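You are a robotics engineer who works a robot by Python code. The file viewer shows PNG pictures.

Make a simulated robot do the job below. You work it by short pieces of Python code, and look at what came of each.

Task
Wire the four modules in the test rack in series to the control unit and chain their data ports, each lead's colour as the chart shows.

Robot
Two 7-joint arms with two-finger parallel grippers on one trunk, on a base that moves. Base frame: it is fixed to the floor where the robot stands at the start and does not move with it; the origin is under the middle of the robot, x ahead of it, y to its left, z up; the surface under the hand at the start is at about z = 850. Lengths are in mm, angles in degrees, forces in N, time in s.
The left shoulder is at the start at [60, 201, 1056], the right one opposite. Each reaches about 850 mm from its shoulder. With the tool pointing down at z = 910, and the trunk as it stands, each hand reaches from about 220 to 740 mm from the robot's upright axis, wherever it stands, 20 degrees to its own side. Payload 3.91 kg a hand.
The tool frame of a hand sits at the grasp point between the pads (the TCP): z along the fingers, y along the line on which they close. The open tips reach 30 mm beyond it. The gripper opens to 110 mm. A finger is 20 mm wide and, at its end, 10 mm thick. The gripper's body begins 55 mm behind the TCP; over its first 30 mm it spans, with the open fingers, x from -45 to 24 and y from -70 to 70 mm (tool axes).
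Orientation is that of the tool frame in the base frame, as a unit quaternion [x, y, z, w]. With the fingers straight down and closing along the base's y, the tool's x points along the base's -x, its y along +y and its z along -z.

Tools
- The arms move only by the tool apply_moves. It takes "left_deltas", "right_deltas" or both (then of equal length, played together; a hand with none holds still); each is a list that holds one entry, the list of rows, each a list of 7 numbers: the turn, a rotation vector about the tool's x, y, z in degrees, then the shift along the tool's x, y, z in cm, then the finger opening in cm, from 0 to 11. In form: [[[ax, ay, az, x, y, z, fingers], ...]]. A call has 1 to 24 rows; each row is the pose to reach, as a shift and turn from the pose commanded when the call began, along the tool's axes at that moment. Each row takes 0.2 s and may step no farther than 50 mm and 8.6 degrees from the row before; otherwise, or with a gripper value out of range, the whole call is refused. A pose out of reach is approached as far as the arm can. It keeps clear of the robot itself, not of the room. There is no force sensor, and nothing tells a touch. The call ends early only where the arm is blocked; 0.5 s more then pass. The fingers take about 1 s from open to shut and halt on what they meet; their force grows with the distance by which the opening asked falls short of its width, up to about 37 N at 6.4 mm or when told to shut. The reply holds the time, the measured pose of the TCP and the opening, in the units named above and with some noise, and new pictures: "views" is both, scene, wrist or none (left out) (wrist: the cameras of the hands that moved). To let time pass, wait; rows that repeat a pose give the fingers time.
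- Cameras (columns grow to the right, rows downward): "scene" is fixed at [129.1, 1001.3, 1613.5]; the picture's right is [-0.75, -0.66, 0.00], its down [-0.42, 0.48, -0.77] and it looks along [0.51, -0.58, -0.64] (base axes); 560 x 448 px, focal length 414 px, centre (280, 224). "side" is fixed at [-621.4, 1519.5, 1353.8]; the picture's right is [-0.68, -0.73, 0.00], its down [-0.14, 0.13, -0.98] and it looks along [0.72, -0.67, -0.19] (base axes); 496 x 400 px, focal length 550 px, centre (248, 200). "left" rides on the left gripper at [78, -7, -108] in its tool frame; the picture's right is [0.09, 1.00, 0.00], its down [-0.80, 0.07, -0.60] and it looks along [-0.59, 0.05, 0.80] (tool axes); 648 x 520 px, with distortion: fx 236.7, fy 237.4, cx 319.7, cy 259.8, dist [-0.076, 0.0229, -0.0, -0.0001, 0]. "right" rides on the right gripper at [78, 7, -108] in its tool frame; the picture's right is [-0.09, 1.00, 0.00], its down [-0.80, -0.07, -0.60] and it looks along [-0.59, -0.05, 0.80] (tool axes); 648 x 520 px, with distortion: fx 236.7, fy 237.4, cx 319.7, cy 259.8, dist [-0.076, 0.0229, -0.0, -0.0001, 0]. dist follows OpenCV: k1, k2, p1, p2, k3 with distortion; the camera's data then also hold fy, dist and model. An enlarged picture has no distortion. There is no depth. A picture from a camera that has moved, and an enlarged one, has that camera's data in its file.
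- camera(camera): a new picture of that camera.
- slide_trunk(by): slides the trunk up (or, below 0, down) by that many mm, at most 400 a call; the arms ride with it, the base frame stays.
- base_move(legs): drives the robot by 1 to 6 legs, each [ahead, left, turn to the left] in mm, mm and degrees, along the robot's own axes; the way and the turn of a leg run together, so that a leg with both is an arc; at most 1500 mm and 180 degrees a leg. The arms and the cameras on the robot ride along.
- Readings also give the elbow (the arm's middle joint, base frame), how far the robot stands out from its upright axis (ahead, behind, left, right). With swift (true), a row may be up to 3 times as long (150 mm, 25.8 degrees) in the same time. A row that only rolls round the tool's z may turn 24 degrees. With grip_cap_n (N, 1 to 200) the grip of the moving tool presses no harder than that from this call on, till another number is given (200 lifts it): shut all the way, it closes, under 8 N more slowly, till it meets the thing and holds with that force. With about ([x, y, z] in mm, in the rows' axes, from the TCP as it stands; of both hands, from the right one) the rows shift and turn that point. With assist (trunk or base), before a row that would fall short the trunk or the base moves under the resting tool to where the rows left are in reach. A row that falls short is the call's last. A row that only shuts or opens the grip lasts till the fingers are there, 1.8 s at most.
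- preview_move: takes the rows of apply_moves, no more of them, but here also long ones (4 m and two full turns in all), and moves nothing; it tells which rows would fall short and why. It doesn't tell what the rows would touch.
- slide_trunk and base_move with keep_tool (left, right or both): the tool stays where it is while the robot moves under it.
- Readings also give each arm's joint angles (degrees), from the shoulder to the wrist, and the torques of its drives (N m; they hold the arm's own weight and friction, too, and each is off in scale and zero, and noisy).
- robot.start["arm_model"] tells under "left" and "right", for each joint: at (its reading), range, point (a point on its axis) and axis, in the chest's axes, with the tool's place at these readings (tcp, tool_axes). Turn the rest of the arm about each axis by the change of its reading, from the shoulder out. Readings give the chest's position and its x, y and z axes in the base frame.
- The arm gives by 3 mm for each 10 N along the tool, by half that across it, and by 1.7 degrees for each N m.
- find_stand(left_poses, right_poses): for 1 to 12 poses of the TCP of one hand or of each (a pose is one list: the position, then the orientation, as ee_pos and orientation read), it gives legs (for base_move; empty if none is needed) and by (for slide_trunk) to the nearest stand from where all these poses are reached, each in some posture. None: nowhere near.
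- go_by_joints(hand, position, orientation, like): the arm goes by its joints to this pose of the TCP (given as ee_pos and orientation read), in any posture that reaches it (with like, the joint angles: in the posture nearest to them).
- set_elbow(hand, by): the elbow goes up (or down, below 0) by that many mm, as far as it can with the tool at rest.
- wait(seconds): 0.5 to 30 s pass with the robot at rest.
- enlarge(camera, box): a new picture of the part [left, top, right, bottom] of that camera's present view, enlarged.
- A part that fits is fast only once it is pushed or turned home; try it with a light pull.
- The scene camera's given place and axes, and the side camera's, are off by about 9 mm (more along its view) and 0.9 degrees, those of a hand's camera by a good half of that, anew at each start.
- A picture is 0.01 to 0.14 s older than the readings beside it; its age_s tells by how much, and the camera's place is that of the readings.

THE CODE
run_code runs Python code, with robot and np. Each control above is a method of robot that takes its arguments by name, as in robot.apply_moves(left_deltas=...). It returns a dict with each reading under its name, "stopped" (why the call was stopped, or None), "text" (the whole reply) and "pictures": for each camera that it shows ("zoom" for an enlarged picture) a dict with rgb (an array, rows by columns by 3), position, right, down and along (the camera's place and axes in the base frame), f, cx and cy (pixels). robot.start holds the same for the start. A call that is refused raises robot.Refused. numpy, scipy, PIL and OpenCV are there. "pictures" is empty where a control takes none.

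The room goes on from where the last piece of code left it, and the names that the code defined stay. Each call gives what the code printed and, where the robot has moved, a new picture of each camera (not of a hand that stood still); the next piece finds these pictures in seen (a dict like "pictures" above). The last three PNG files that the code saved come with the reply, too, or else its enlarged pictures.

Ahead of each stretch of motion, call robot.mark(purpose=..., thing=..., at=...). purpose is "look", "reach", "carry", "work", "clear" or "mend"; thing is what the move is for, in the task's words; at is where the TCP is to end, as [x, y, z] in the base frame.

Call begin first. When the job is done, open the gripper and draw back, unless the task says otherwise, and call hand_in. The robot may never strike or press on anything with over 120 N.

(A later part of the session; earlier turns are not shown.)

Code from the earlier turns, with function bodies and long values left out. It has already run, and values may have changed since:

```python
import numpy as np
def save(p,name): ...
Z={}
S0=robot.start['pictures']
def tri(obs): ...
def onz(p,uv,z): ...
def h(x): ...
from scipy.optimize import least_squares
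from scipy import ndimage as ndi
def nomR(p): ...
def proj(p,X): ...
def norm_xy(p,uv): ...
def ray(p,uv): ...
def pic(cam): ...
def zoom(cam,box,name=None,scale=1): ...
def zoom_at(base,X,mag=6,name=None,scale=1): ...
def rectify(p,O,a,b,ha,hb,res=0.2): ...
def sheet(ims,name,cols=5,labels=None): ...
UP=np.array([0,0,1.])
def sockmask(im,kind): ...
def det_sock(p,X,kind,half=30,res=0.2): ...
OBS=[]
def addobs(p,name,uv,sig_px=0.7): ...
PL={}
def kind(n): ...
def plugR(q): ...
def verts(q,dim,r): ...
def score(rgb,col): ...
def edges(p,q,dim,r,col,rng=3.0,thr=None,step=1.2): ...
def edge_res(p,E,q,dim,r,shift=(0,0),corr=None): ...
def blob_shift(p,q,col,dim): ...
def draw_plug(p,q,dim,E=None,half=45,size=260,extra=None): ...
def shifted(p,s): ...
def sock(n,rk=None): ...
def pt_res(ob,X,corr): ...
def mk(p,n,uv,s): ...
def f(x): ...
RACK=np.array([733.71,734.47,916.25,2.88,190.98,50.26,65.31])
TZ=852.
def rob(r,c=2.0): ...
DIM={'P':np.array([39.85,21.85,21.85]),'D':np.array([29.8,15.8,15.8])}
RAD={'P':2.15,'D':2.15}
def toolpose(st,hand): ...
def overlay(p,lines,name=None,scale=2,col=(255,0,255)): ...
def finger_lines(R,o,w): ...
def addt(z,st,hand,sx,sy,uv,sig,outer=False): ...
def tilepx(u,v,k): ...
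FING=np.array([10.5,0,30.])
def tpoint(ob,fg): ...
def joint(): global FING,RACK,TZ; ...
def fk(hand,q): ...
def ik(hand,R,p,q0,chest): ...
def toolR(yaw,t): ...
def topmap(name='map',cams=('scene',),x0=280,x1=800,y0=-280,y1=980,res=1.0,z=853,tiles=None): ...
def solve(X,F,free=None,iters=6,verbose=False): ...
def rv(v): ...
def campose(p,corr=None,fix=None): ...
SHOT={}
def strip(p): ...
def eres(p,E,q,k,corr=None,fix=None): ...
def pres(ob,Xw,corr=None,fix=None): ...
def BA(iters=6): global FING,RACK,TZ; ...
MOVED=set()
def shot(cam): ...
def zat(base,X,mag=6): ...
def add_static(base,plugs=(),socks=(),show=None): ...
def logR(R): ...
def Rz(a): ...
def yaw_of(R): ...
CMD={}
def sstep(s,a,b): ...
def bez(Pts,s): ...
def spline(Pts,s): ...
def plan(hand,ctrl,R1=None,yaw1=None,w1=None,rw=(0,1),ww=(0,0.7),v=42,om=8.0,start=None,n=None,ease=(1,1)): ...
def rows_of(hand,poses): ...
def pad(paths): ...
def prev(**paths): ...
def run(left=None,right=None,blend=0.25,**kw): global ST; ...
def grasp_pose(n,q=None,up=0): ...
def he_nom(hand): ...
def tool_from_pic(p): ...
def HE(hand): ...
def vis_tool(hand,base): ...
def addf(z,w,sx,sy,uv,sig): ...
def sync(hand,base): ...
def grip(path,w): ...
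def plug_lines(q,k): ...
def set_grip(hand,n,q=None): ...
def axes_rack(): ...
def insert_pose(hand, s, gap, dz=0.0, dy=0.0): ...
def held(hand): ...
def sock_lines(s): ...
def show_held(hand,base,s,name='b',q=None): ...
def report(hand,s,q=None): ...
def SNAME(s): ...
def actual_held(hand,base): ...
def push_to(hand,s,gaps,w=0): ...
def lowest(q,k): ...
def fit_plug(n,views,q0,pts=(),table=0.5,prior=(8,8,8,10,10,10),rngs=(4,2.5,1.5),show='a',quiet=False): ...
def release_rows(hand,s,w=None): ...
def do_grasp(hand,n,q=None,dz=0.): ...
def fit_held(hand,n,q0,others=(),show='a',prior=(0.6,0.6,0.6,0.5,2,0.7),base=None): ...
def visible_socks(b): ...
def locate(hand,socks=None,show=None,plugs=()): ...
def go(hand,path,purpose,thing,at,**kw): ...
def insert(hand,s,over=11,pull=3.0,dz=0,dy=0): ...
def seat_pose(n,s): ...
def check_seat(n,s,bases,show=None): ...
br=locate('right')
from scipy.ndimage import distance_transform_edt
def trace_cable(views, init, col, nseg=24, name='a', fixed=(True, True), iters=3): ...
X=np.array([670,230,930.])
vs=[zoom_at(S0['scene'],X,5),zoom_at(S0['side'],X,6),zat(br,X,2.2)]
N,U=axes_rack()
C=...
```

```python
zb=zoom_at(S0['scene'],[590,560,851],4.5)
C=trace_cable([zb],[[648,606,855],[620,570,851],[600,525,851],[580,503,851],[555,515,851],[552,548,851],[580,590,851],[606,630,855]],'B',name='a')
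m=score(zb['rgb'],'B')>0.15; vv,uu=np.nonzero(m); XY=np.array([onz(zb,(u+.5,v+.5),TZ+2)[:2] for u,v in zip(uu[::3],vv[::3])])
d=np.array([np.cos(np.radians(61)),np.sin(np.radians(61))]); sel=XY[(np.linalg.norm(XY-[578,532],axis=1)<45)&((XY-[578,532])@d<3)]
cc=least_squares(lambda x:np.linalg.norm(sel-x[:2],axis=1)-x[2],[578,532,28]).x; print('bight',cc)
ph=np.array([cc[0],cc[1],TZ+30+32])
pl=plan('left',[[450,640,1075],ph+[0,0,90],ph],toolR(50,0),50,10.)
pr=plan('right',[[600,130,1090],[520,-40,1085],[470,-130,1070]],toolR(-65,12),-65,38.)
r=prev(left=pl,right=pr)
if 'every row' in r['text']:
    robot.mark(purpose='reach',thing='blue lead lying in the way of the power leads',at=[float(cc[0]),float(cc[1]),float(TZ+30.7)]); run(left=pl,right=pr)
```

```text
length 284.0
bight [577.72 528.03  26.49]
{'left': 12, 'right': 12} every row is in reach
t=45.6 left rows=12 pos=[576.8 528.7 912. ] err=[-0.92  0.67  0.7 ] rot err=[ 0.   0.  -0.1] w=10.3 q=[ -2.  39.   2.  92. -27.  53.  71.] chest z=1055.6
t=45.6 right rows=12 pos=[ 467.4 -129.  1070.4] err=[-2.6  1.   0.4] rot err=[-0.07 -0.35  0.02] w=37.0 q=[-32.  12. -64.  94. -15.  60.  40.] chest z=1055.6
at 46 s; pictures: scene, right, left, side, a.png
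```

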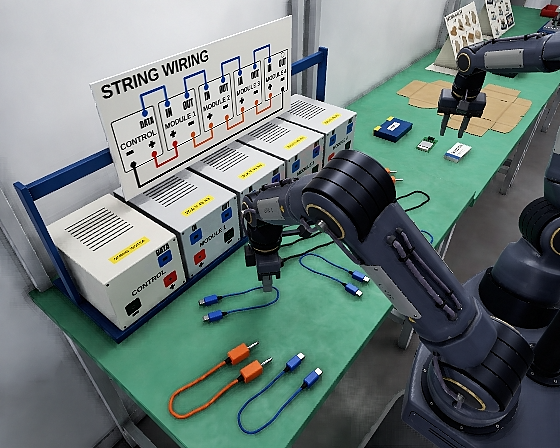

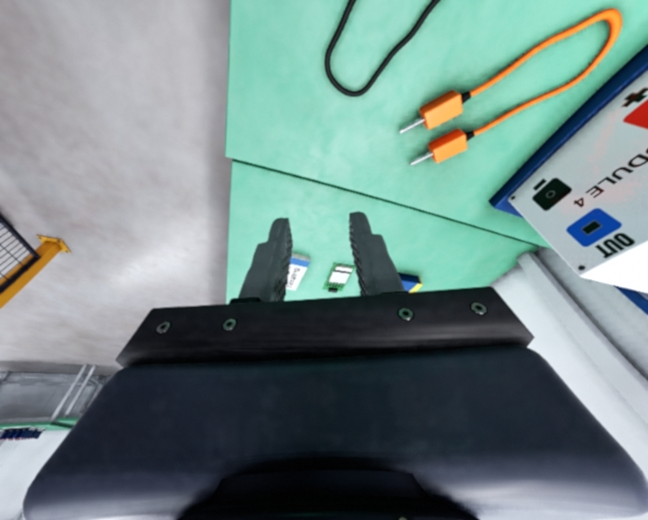

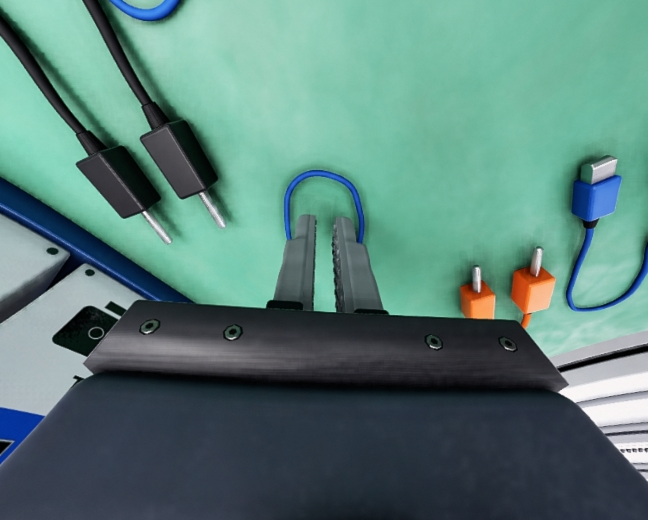

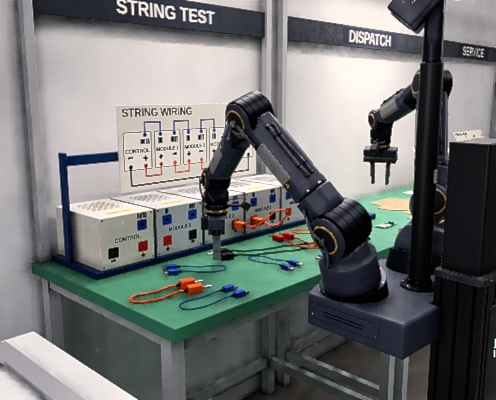

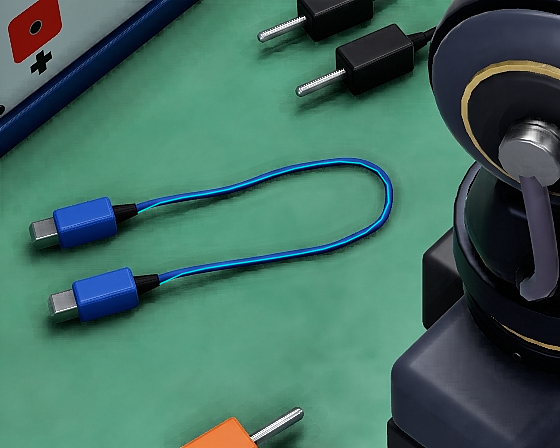

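```python
bl=shot('left'); add_static(bl,['Ka','Kb','O3a','O3b','B4a'],[],'b')
br=shot('right'); add_static(br,['O1a','O1b'],['4-','4O'])
Rt,pt=vis_tool('left',bl); print(pt,pt-CMD['left']['p'],logR(Rt@CMD['left']['R'].T))
z=zat(bl,pt+Rt@[0,0,25],6); L=finger_lines(Rt,pt,10.2+2*FING[1]); im1=overlay(z,L,scale=1.2)
ims=[im1]
for cam in('scene','side'):
    zz=zoom_at(S0[cam],pt+[0,0,-25],6); im=overlay(zz,L,scale=3.2); c=(proj(zz,pt+[0,0,-25])*3.2).astype(int); ims.append(im[c[1]-312:c[1]+312,c[0]-250:c[0]+250])
sheet(ims,'a',3)
```

```text
left16 [-0.07 -0.15 -0.12 -1.96 -0.21  1.1 ]
right17 [ 0.07 -0.09  0.04 -0.25  0.36 -1.3 ]
[575.76 528.68 912.35] [-1.73  0.48  0.87] [-0.07 -0.3  -0.11]
at 46 s; pictures: b.png
```

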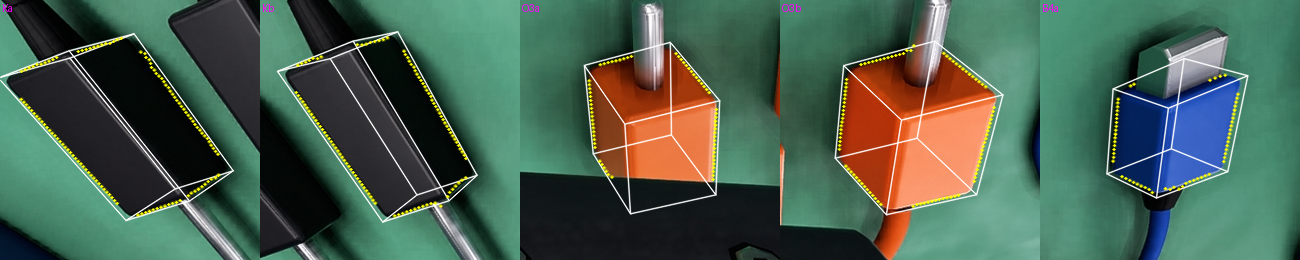

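View /workdir/runs/start0/a.png

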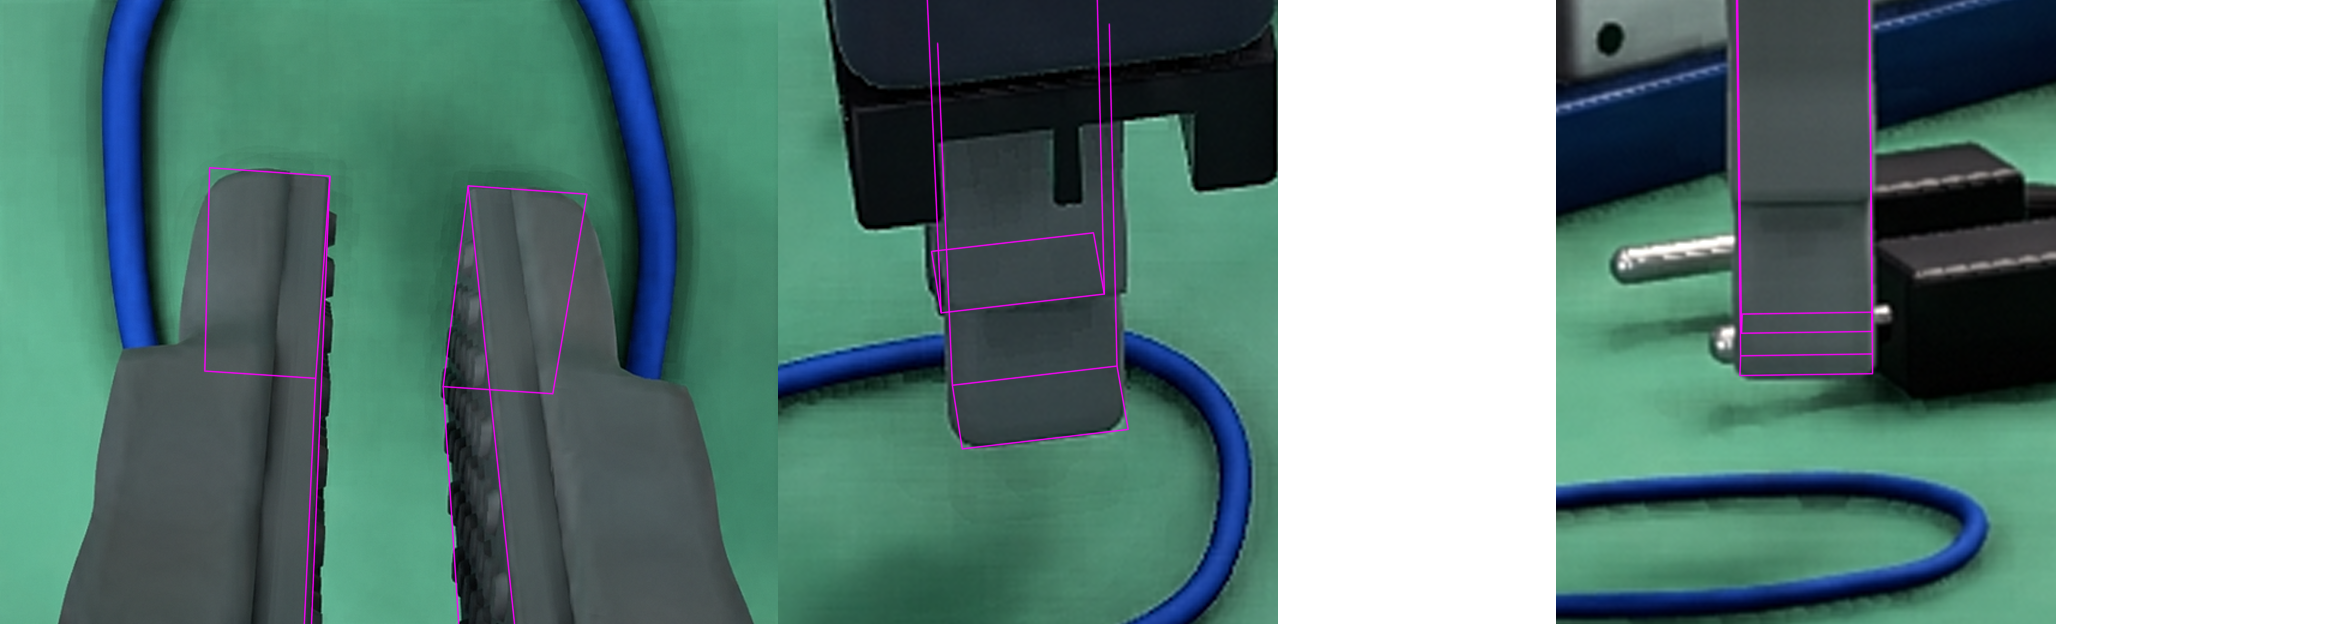

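```python
sync('left',bl)
zt=TZ+30+0.6; p0=np.array([cc[0],cc[1],zt]); p1=np.array([381,451,zt])
a=plan('left',[p0],toolR(50,0),v=14)
b=plan('left',[p0+[-18,-20,0],[480,482,zt],p1],toolR(27,0),27,start=a[-1],v=24)
go('left',a+b,'carry','slide the blue lead out of the way of the power leads',p1)
zoom_at(S0['side'],[470,500,860],4,'a',1.6);
```

```text
sync left [-1.73  0.48  0.87] [-0.07 -0.3  -0.11]
{'left': 14} every row is in reach
STOPPED t: 48.4
left_ee_pos: [444.7, 470.0, 880.3]
left_orientation: [-0.29, 0.957, 0.001, -0.001]
left_width: 10.3
left_joint angles: [-10.8, 32.4, 2.4, 120.6, -36.0, 37.4, 77.4]
left_joint torques: [-2.98, -10.08, 2.44, -3.24, 0.14, 0.14, -0.02]
left_elbow: [309.3, 597.3, 1333.5]
right_ee_pos: [467.4, -129.1, 1070.4]
right_orientation: [0.534, 0.838, -0.055, 0.091]
right_width: 37.0
right_joint angles: [-31.7, 12.1, -64.1, 94.1, -14.7, 60.3, 39.5]
right_joint torques: [-3.34, -3.81, 0.54, -6.28, -0.15, -0.13, 0.02]
right_elbow: [188.2, 53.1, 1378.4]
left joints allow a turn about the tool's z of: [280.0, -180.0]
trunk travel left (down, up): [-498.0, 92.0]
robot x, y, heading: [71.2, 331.8, 0.5]
stands out: [453.0, 287.0, 333.0, 498.0]
chest position: [70.4, 331.8, 1053.7]
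chest axes: [[1.0, 0.0023, -0.0016], [-0.0023, 1.0, 0.0005], [0.0016, -0.0004, 1.0]]
stopped in row 12 (left hand): the arm was blocked; the commanded pose is now the measured one
t=48.4 left rows=14 pos=[444.7 470.  880.3] err=[63.7 19.   0.4] rot err=[0.08 0.14 6.72] w=10.3 q=[-11.  32.   2. 121. -36.  37.  77.] chest z=1053.7
at 48 s; pictures: scene, left, side, a.png
```

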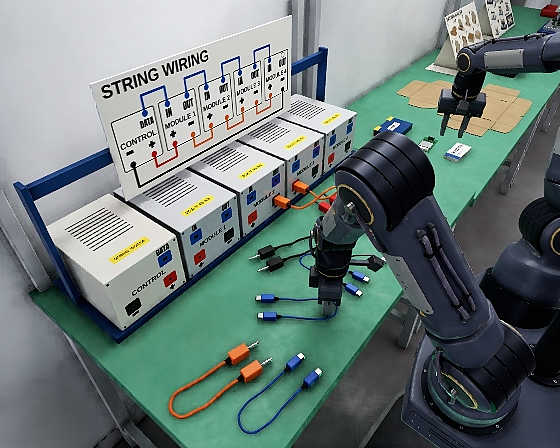

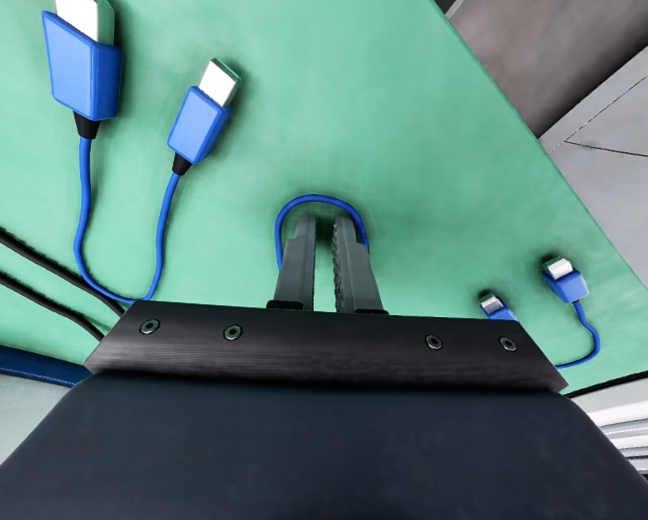

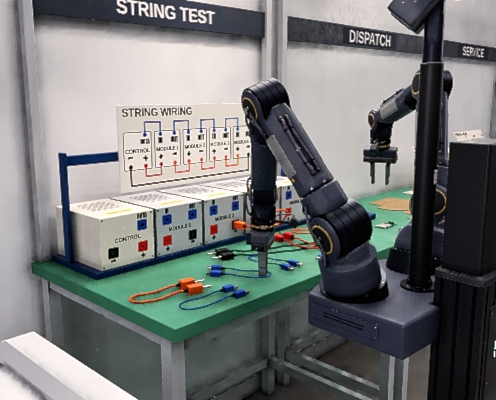

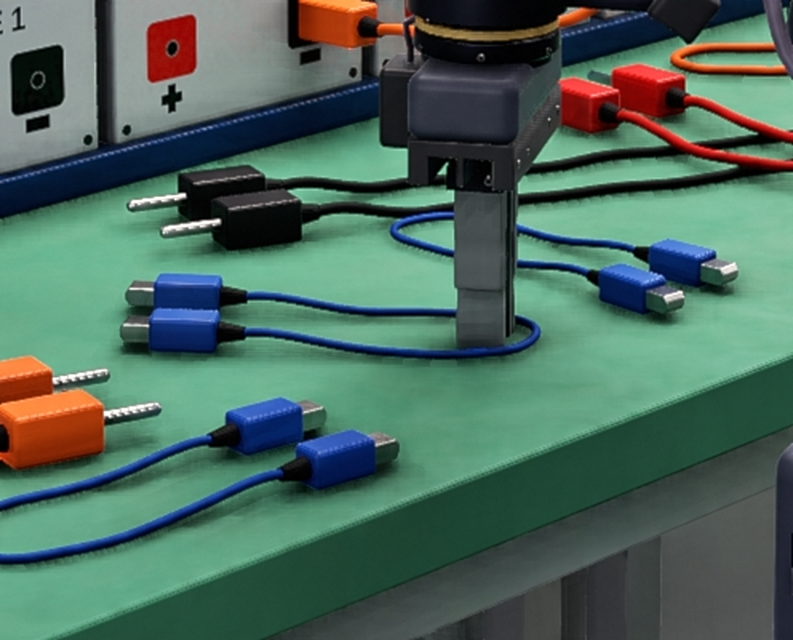

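```python
bl=shot('left'); add_static(bl,['B4b'],[])
for n,uv in(('B1a',(268,298)),('B1b',(271,316))):
    X=onz(S0['scene'],uv,TZ+8); q0=np.r_[X,42,0,0]; PL[n]=fit_plug(n,[zoom_at(S0[c],X,6) for c in('scene','side')],q0,rngs=(6,4,2.5,1.5),show=None); MOVED.add(n)
for n in('B2a','B2b'): PL[n]=fit_plug(n,[zoom_at(S0[c],PL[n][:3],6) for c in('scene','side')],PL[n],show=None)
def loc_by_plugs(b,ns):
    SHOT.setdefault(b['shot'],np.zeros(6)); zs={n:zat(b,PL[n][:3],3) for n in ns}
    for rng in(4,2):
        X={'s':SHOT[b['shot']].copy()}; F=[(['s'],lambda v:v/np.array([.15,.15,.15,1,1,1]),None)]
        for n,z in zs.items():
            E=edges(z,PL[n],DIM[kind(n)],RAD[kind(n)],n[0],rng=rng)
            if len(E): F.append((['s'],lambda fx,n=n,E=E,z=z:eres(z,E,PL[n],kind(n),None,fx)/1.5,0.6))
        solve(X,F); SHOT[b['shot']]=X['s']
loc_by_plugs(bl,['B2a','B2b','B4b','B4a'])
Rt,pt=vis_tool('left',bl); print(pt,pt[2]-30-TZ,pt-CMD['left']['p'])
L=finger_lines(Rt,pt,10.2+2*FING[1]); ims=[]
for cam in('scene','side'):
    zz=zoom_at(S0[cam],pt+[0,0,-25],6); im=overlay(zz,L,scale=3.2); c=(proj(zz,pt+[0,0,-25])*3.2).astype(int); ims.append(im[c[1]-250:c[1]+250,c[0]-300:c[0]+300])
sheet(ims,'c',3)
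```

```text
left18 [-0.05  0.08  0.14 -1.66 -0.31 -0.4 ]
B1a [565.31 540.64 859.24  41.19  -0.83  17.68] sd [0.24 0.24 0.25 1.38 1.18 1.59] low 0.3 [(68, 0.13), (50, 0.19)]
B1b [528.07 573.59 857.35  39.94   0.08   0.5 ] sd [0.24 0.22 0.29 1.43 1.29 2.81] low 0.0 [(66, 0.03), (45, 0.07)]
B2a [ 445.02  341.38  857.19 -174.99   -0.47   -0.64] sd [0.27 0.28 0.23 1.79 1.29 2.26] low -0.2 [(63, 0.03), (51, 0.1)]
B2b [ 434.5   387.04  857.29 -182.21   -0.48   -0.26] sd [0.29 0.29 0.25 1.52 1.21 2.19] low -0.1 [(59, 0.06), (46, 0.06)]
[445.23 469.36 880.34] 1.0352267541983338 [ 0.53 -0.64  0.04]
at 48 s; pictures: c.png
```

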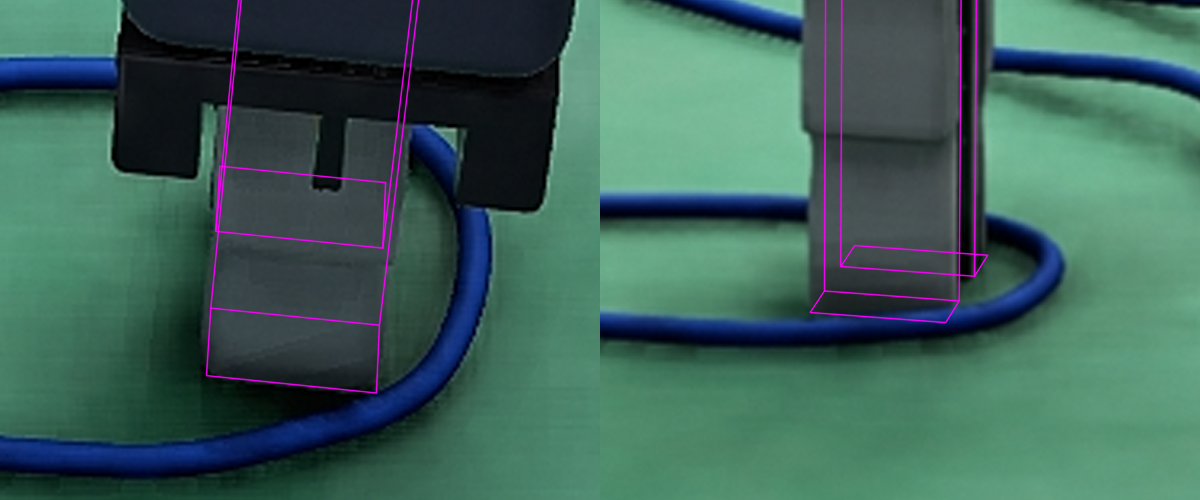

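```python
sync('left',bl)
zt=TZ+30+1.4; c=CMD['left']['p']; p1=np.array([388,452,zt])
a=plan('left',[[c[0]-10,c[1]-4,zt],p1],toolR(27,0),27,v=14)
b=plan('left',[p1+[5,2,8],p1+[14,0,40]],toolR(24,3),24,start=a[-1],v=22,ease=(1,1))
go('left',a+b,'carry','slide the blue lead out of the way of the power leads',p1)
zoom_at(S0['side'],[470,500,860],4,'a',1.6);
```

```text
sync left [ 0.53 -0.64  0.04] [ 0.14 -0.04  0.17]
{'left': 9} every row is in reach
t=50.6 left rows=9 pos=[401.6 452.1 920.4] err=[-0.4  0.1 -0.3] rot err=[-0.31  0.12 -0.22] w=10.3 q=[-17.  23.   5. 128. -36.  40.  76.] chest z=1053.7
at 51 s; pictures: scene, left, side, a.png
```

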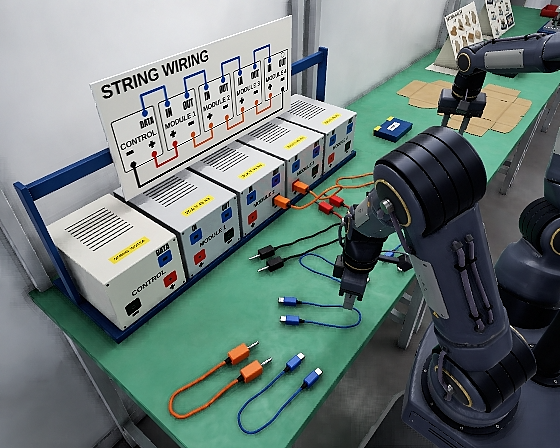

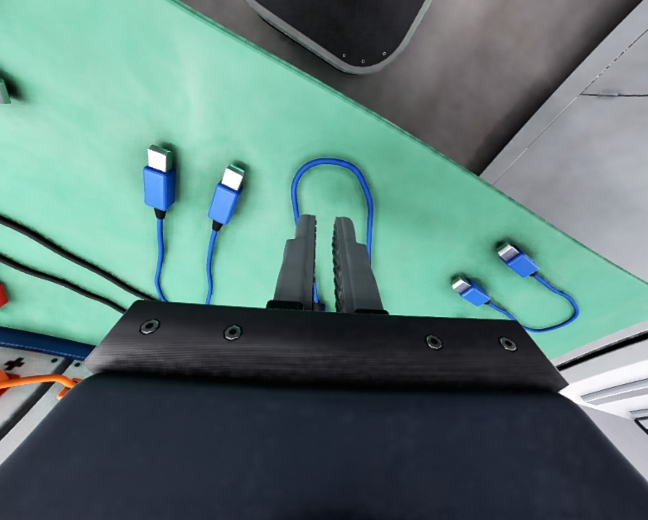

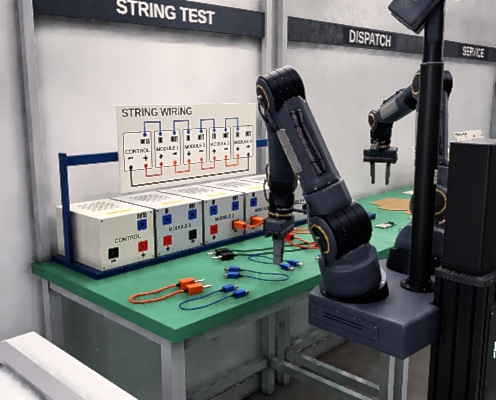

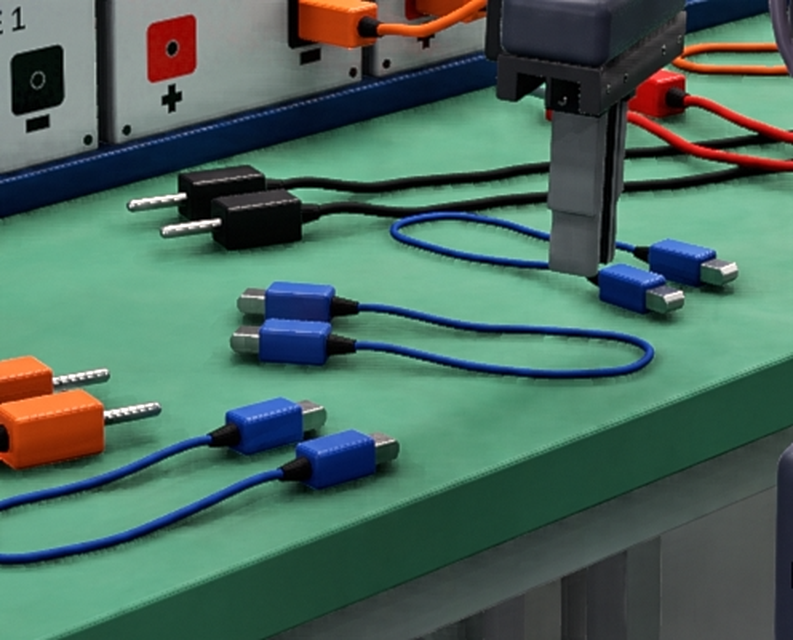

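```python
for n,uv in(('B1a',(288,301)),('B1b',(290,320))):
    X=onz(S0['scene'],uv,TZ+8); q0=np.r_[X,36,0,0]; PL[n]=fit_plug(n,[zoom_at(S0[c],X,6) for c in('scene','side')],q0,rngs=(6,4,2.5,1.5),show=None)
Rg,pg=grasp_pose('Ra',up=52)
path=plan('left',[[430,400,1010],[520,130,1030],pg+[-10,-15,55],pg],Rg,-5,36.)
go('left',path,'reach','red lead, first plug',grasp_pose('Ra')[1])
bl=locate('left',plugs=['Ra','O1a','O1b']); sync('left',bl)
q=fit_plug('Ra',[zat(bl,PL['Ra'][:3],3)],PL['Ra'],prior=(2,2,.3,2,.3,.3))
```

```text
B1a [521.61 511.49 857.11  34.08  -0.36   0.28] sd [0.3  0.3  0.44 1.42 1.18 4.45] low -0.3 [(68, 0.03), (37, 0.07)]
B1b [483.22 548.52 857.35  34.54   0.2    0.36] sd [0.22 0.22 0.28 1.44 1.29 2.77] low 0.0 [(66, 0.03), (38, 0.06)]
{'left': 14} every row is in reach
t=54.0 left rows=14 pos=[653.2 130.2 936.3] err=[ 0.86 -0.35 -0.13] rot err=[-0.16  0.08  0.12] w=35.2 q=[-38.  75.  12.  45. -45.  62.  54.] chest z=1054.7
left19 [-0.11 -0.03  0.02 -0.89 -1.3   0.67]
{}
sync left [-0.39 -0.59  0.55] [-0.07 -0.17  0.26]
Ra [662.42 129.59 860.25  -5.68   0.05  -0.06] sd [0.26 0.06 0.24 0.31 0.29 0.26] low -0.1 [(85, 0.06)]
at 54 s; pictures: scene, left, side, a.png
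```

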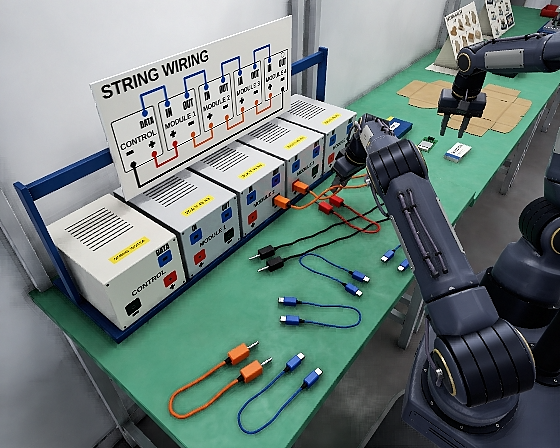

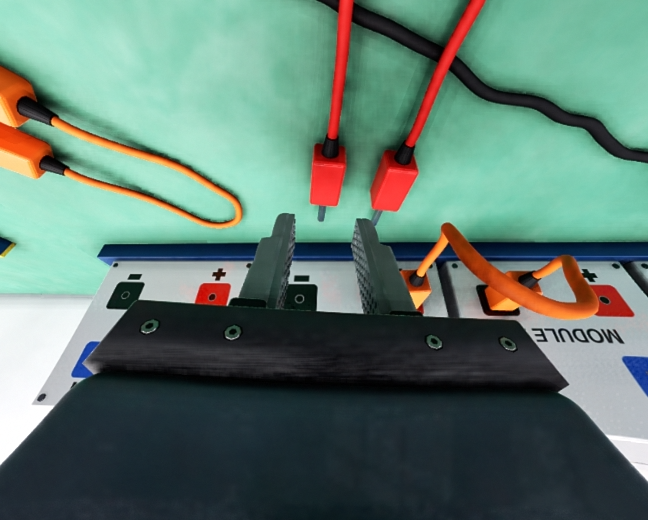

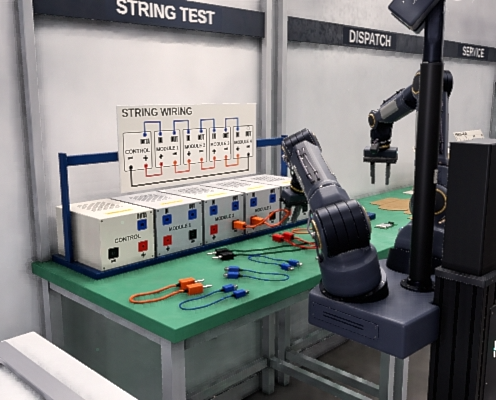

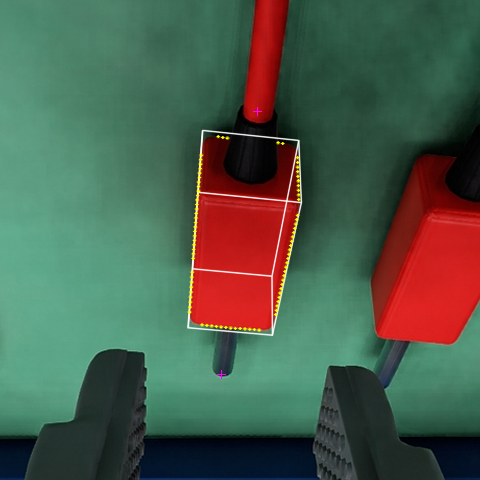

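```python
PL['Ra']=q.copy()
do_grasp('left','Ra')
q0=PL['Ra'].copy()
bl,q=fit_held('left','Ra',q0,[],prior=(0.6,0.6,0.4,0.5,0.4,0.7))
set_grip('left','Ra',q)
zoom_at(S0['side'],[640,190,920],6,'b',1.6);
```

```text
t=56.3 left rows=8 pos=[650.9 130.9 885. ] err=[-1.51  0.32  0.6 ] rot err=[ 0.05 -0.11 -0.03] w=20.5 q=[-36.  78.  11.  48. -47.  56.  56.] chest z=1053.4
Ra [662.56 129.58 859.96  -5.67   0.15  -0.12] sd [0.41 0.11 0.26 0.35 0.39 0.56] low -0.4 [(77, 0.16)]
grip [-0.32  0.   26.48] [-0.12  0.11  0.01]
at 56 s; pictures: scene, left, side, a.png, b.png
```

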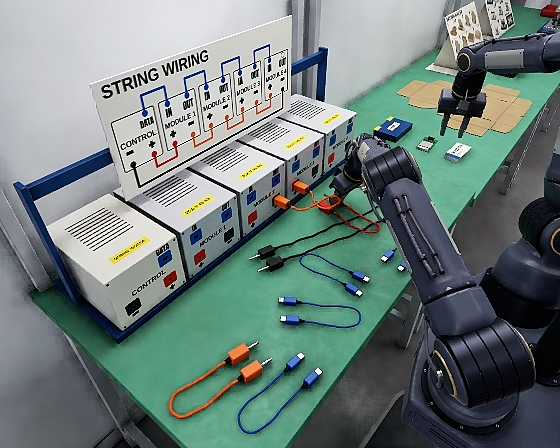

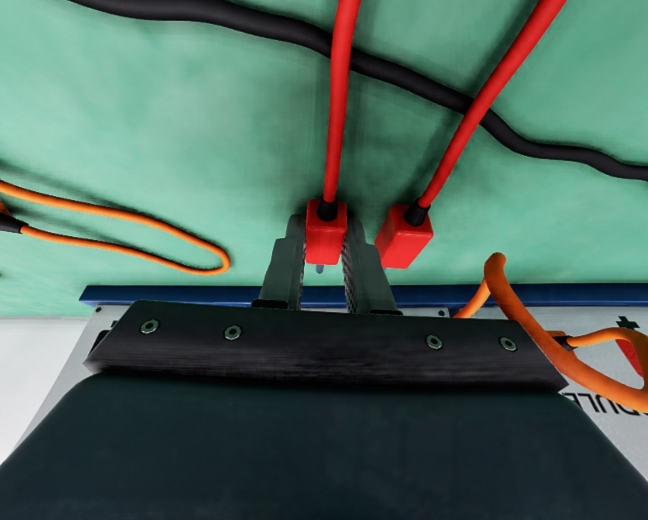

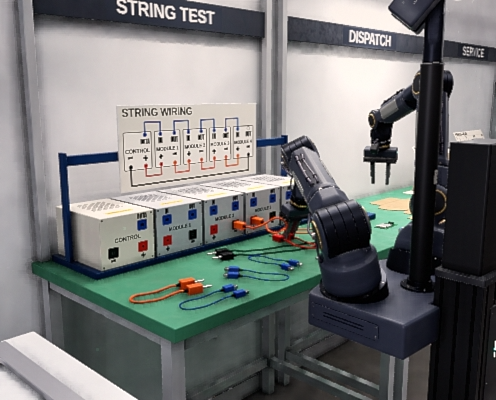

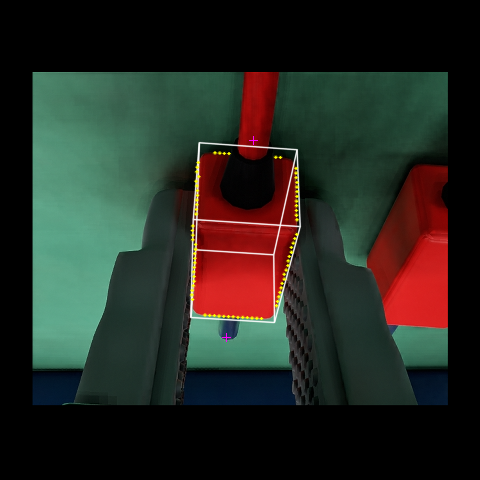

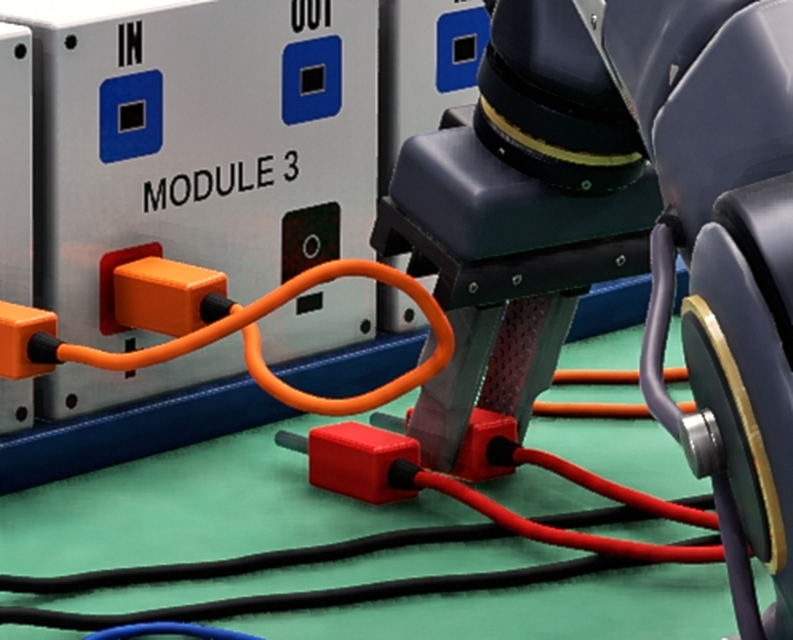

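```python
c=CMD['left']['p']; p1=np.array([515,215,1275.])
path=plan('left',[c+[-6,-22,28],[590,85,945],[505,85,1020],[490,105,1190],p1],toolR(0,40),0,rw=(0.3,1),v=38)
go('left',path,'carry','red lead to module 1 plus',insert_pose('left','1+',0)[1])
zoom_at(S0['side'],[520,210,1070],2.2,'a',2); zoom_at(S0['scene'],[540,210,1000],2.2,'b',1.6);
```

```text
{'left': 15} every row is in reach
t=59.7 left rows=15 pos=[ 516.6  218.3 1277.1] err=[1.6 3.3 2.1] rot err=[ 0.11 -0.13  0.04] w=20.5 q=[-53.  34.  11.  63. -50.  82.  61.] chest z=1053.8
at 62 s; pictures: scene, left, side, a.png, b.png
```

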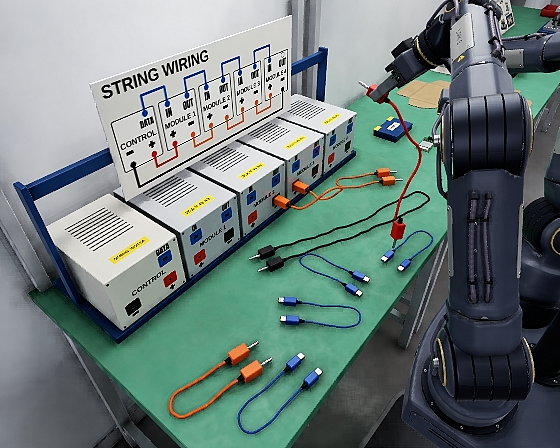

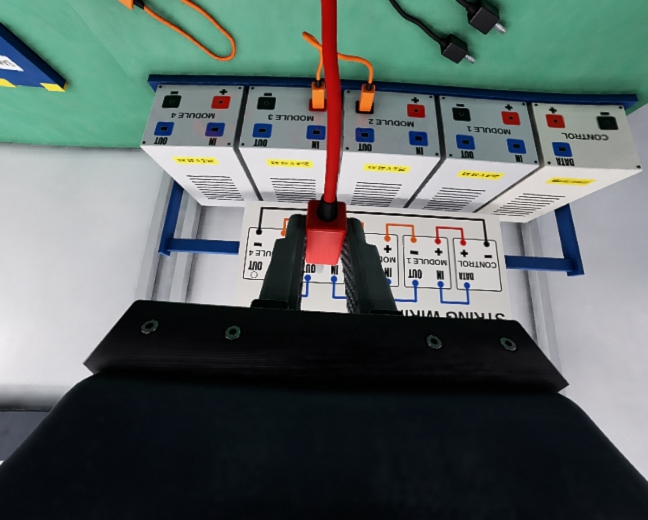

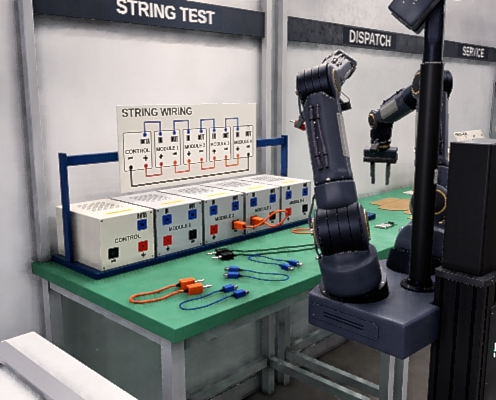

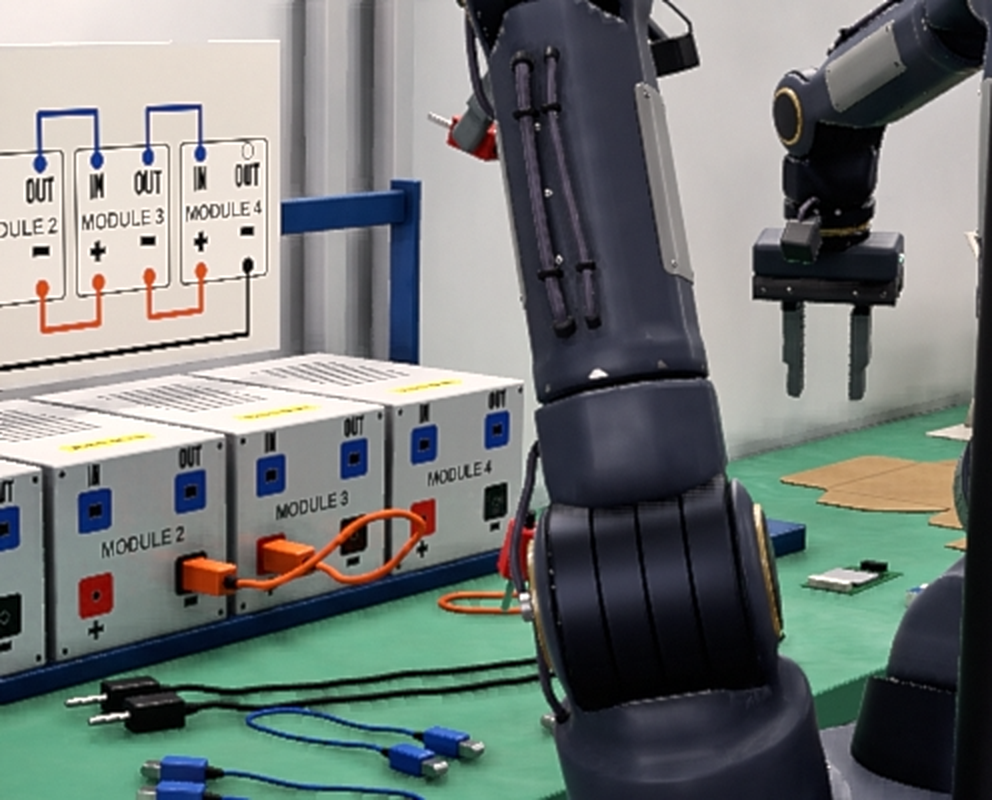

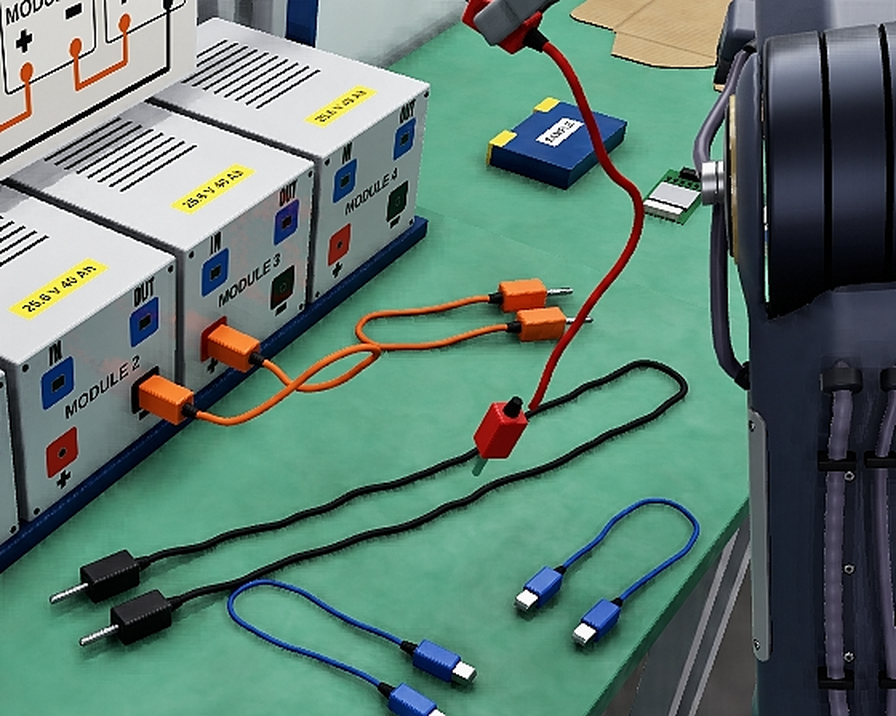

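```python
X,res=tri([(Z['b'],(478/1.6,473/1.6)),(Z['a'],(505/2,608/2))]); print(X,res,X-CMD['left']['p'])
p1=np.array([650,685,1245.])
path=plan('left',[[520,380,1280],[590,600,1270],p1],toolR(2.7,38),2.7,v=40)
go('left',path,'carry','red lead to module 1 plus',insert_pose('left','1+',0)[1])
zoom_at(S0['side'],[640,685,1040],2.2,'a',2); zoom_at(S0['scene'],[640,685,950],2.5,'b',1.6);
```

```text
[498.61 219.33 920.73] [1.3, 1.3] [ -16.79    3.5  -354.8 ]
{'left': 15} every row is in reach
t=68.8 left rows=15 pos=[ 654.   686.6 1245.7] err=[4.  1.6 0.7] rot err=[ 0.12 -0.17 -0.23] w=20.5 q=[ -2.  15.  -7.  65. -15.  60.  -5.] chest z=1054.8
at 71 s; pictures: scene, left, side, a.png, b.png
```

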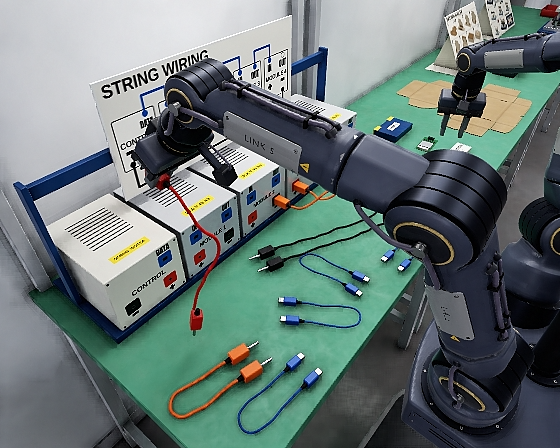

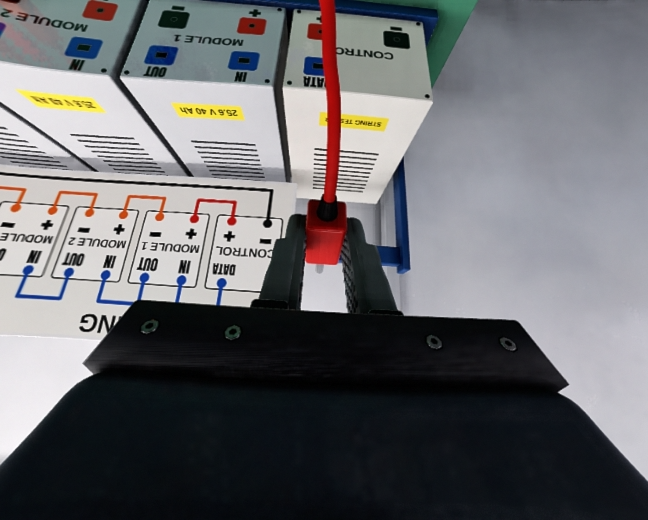

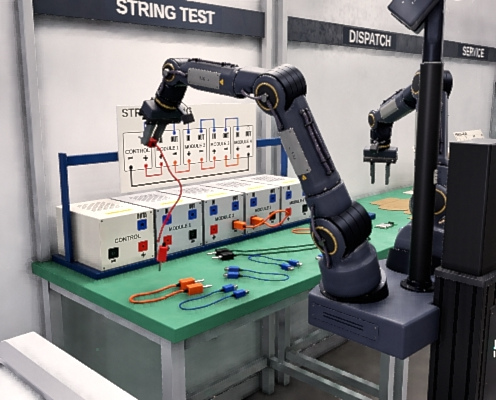

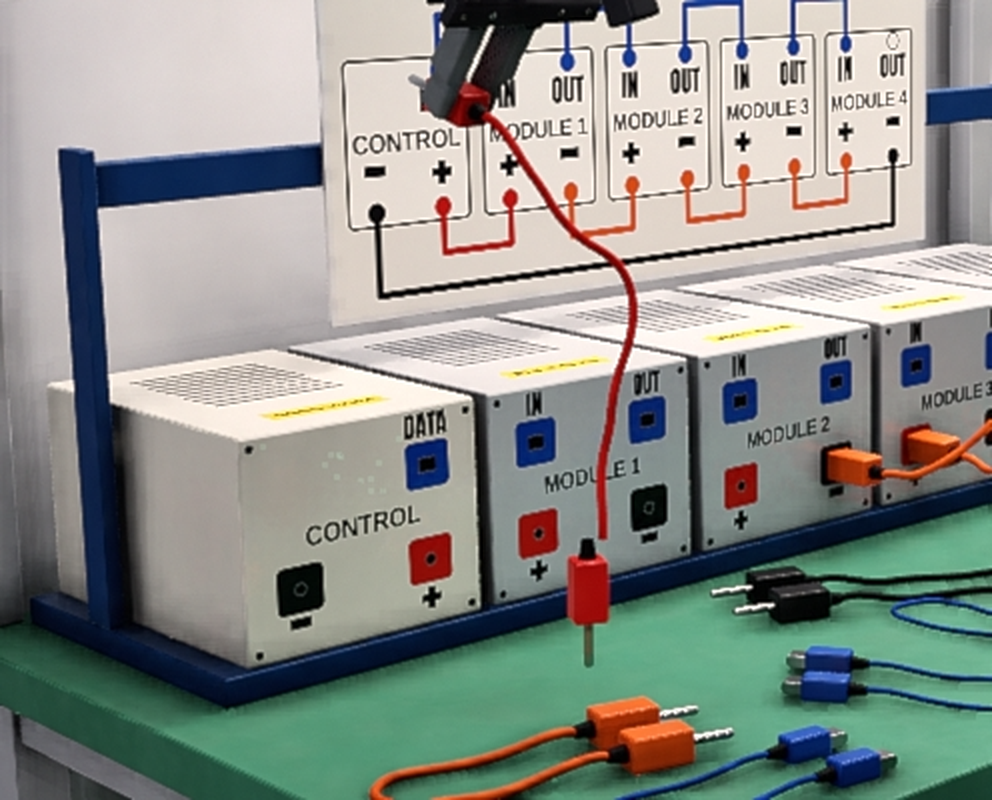

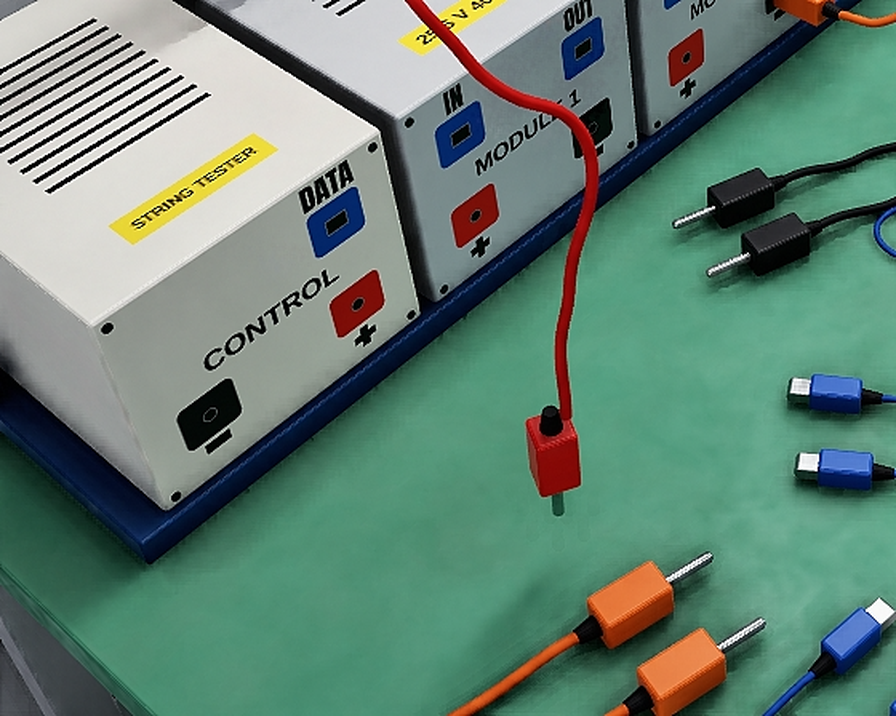

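```python
def red_blob(p,box):
    m=score(p['rgb'],'R')>0.25; f=p['rgb'].astype(float); m&=(f[...,1]<0.45*f[...,0]); mm=np.zeros_like(m); mm[box[1]:box[3],box[0]:box[2]]=True
    m=ndi.binary_opening(m&mm,np.ones((4,4))); lab,k=ndi.label(m)
    if k==0: return None
    j=np.argmax(ndi.sum(m,lab,range(1,k+1)))+1; return np.array(ndi.center_of_mass(lab==j))[::-1]+0.5
for i in range(8):
    p=pic('scene'); uv=red_blob(p,(150,290,260,345)); print(uv,None if uv is None else onz(p,uv,940))
```

```text
[218.24 318.94] [557.24 690.2  940.  ]
[196.05 320.2 ] [588.01 721.07 940.  ]
[215.95 318.28] [561.85 692.12 940.  ]
[198.86 321.36] [581.68 719.23 940.  ]
[209.95 317.26] [572.7  698.28 940.  ]
[201.11 322.58] [576.11 718.22 940.  ]
[208.36 316.34] [576.78 698.88 940.  ]
[202.62 322.86] [573.35 716.7  940.  ]
at 78 s; pictures: none, as the robot has not moved
```

```python
print(tri([(S0['scene'],(90,82)),(S0['side'],(116,105))]),tri([(S0['scene'],(125,199)),(S0['side'],(120,193))]))
Ri,pi_=insert_pose('left','1+',38)
a=plan('left',[[700,697,1243],[708,700,1206]],v=18,ease=(1,0))
b=plan('left',[[690,688,1185],[600,630,1130],[565,580,1020],pi_-N*50+[0,0,4],pi_],Ri,2.7,start=a[-1],v=34,ease=(1,1))
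go('left',a+b,'carry','red lead to module 1 plus',insert_pose('left','1+',0)[1])
bl=locate('left'); sync('left',bl); report('left','1+'); show_held('left',bl,'1+')
zoom_at(S0['scene'],[620,640,880],3,'a',1.6);
```

```text
(array([ 893.71,  653.1 , 1319.87]), [0.9, 0.9]) (array([ 895.35,  653.34, 1049.41]), [0.1, 0.1])
{'left': 19} every row is in reach
t=85.2 left rows=19 pos=[675.  582.9 938.5] err=[1.47 0.52 0.05] rot err=[-0.13  0.07 -0.25] w=20.5 q=[ -4.  39.  -8.  86. -24.  34.  14.] chest z=1054.8
left21 [-0.09  0.02 -0.11 -1.07  0.49  0.13]
{'C-': (-0.1, 0.0), 'C+': (0.1, -0.1), '1-': (0.1, 0.1), '2+': (-0.2, -0.0)}
sync left [ 0.25  0.31 -0.45] [-0.16 -0.02 -0.2 ]
tip (N,U,z) [-7.37  0.04 -0.45] front [-37.37   0.18  -0.45] ang [-0.27  0.01 -0.2 ]
at 85 s; pictures: scene, left, side, b.png, a.png
```

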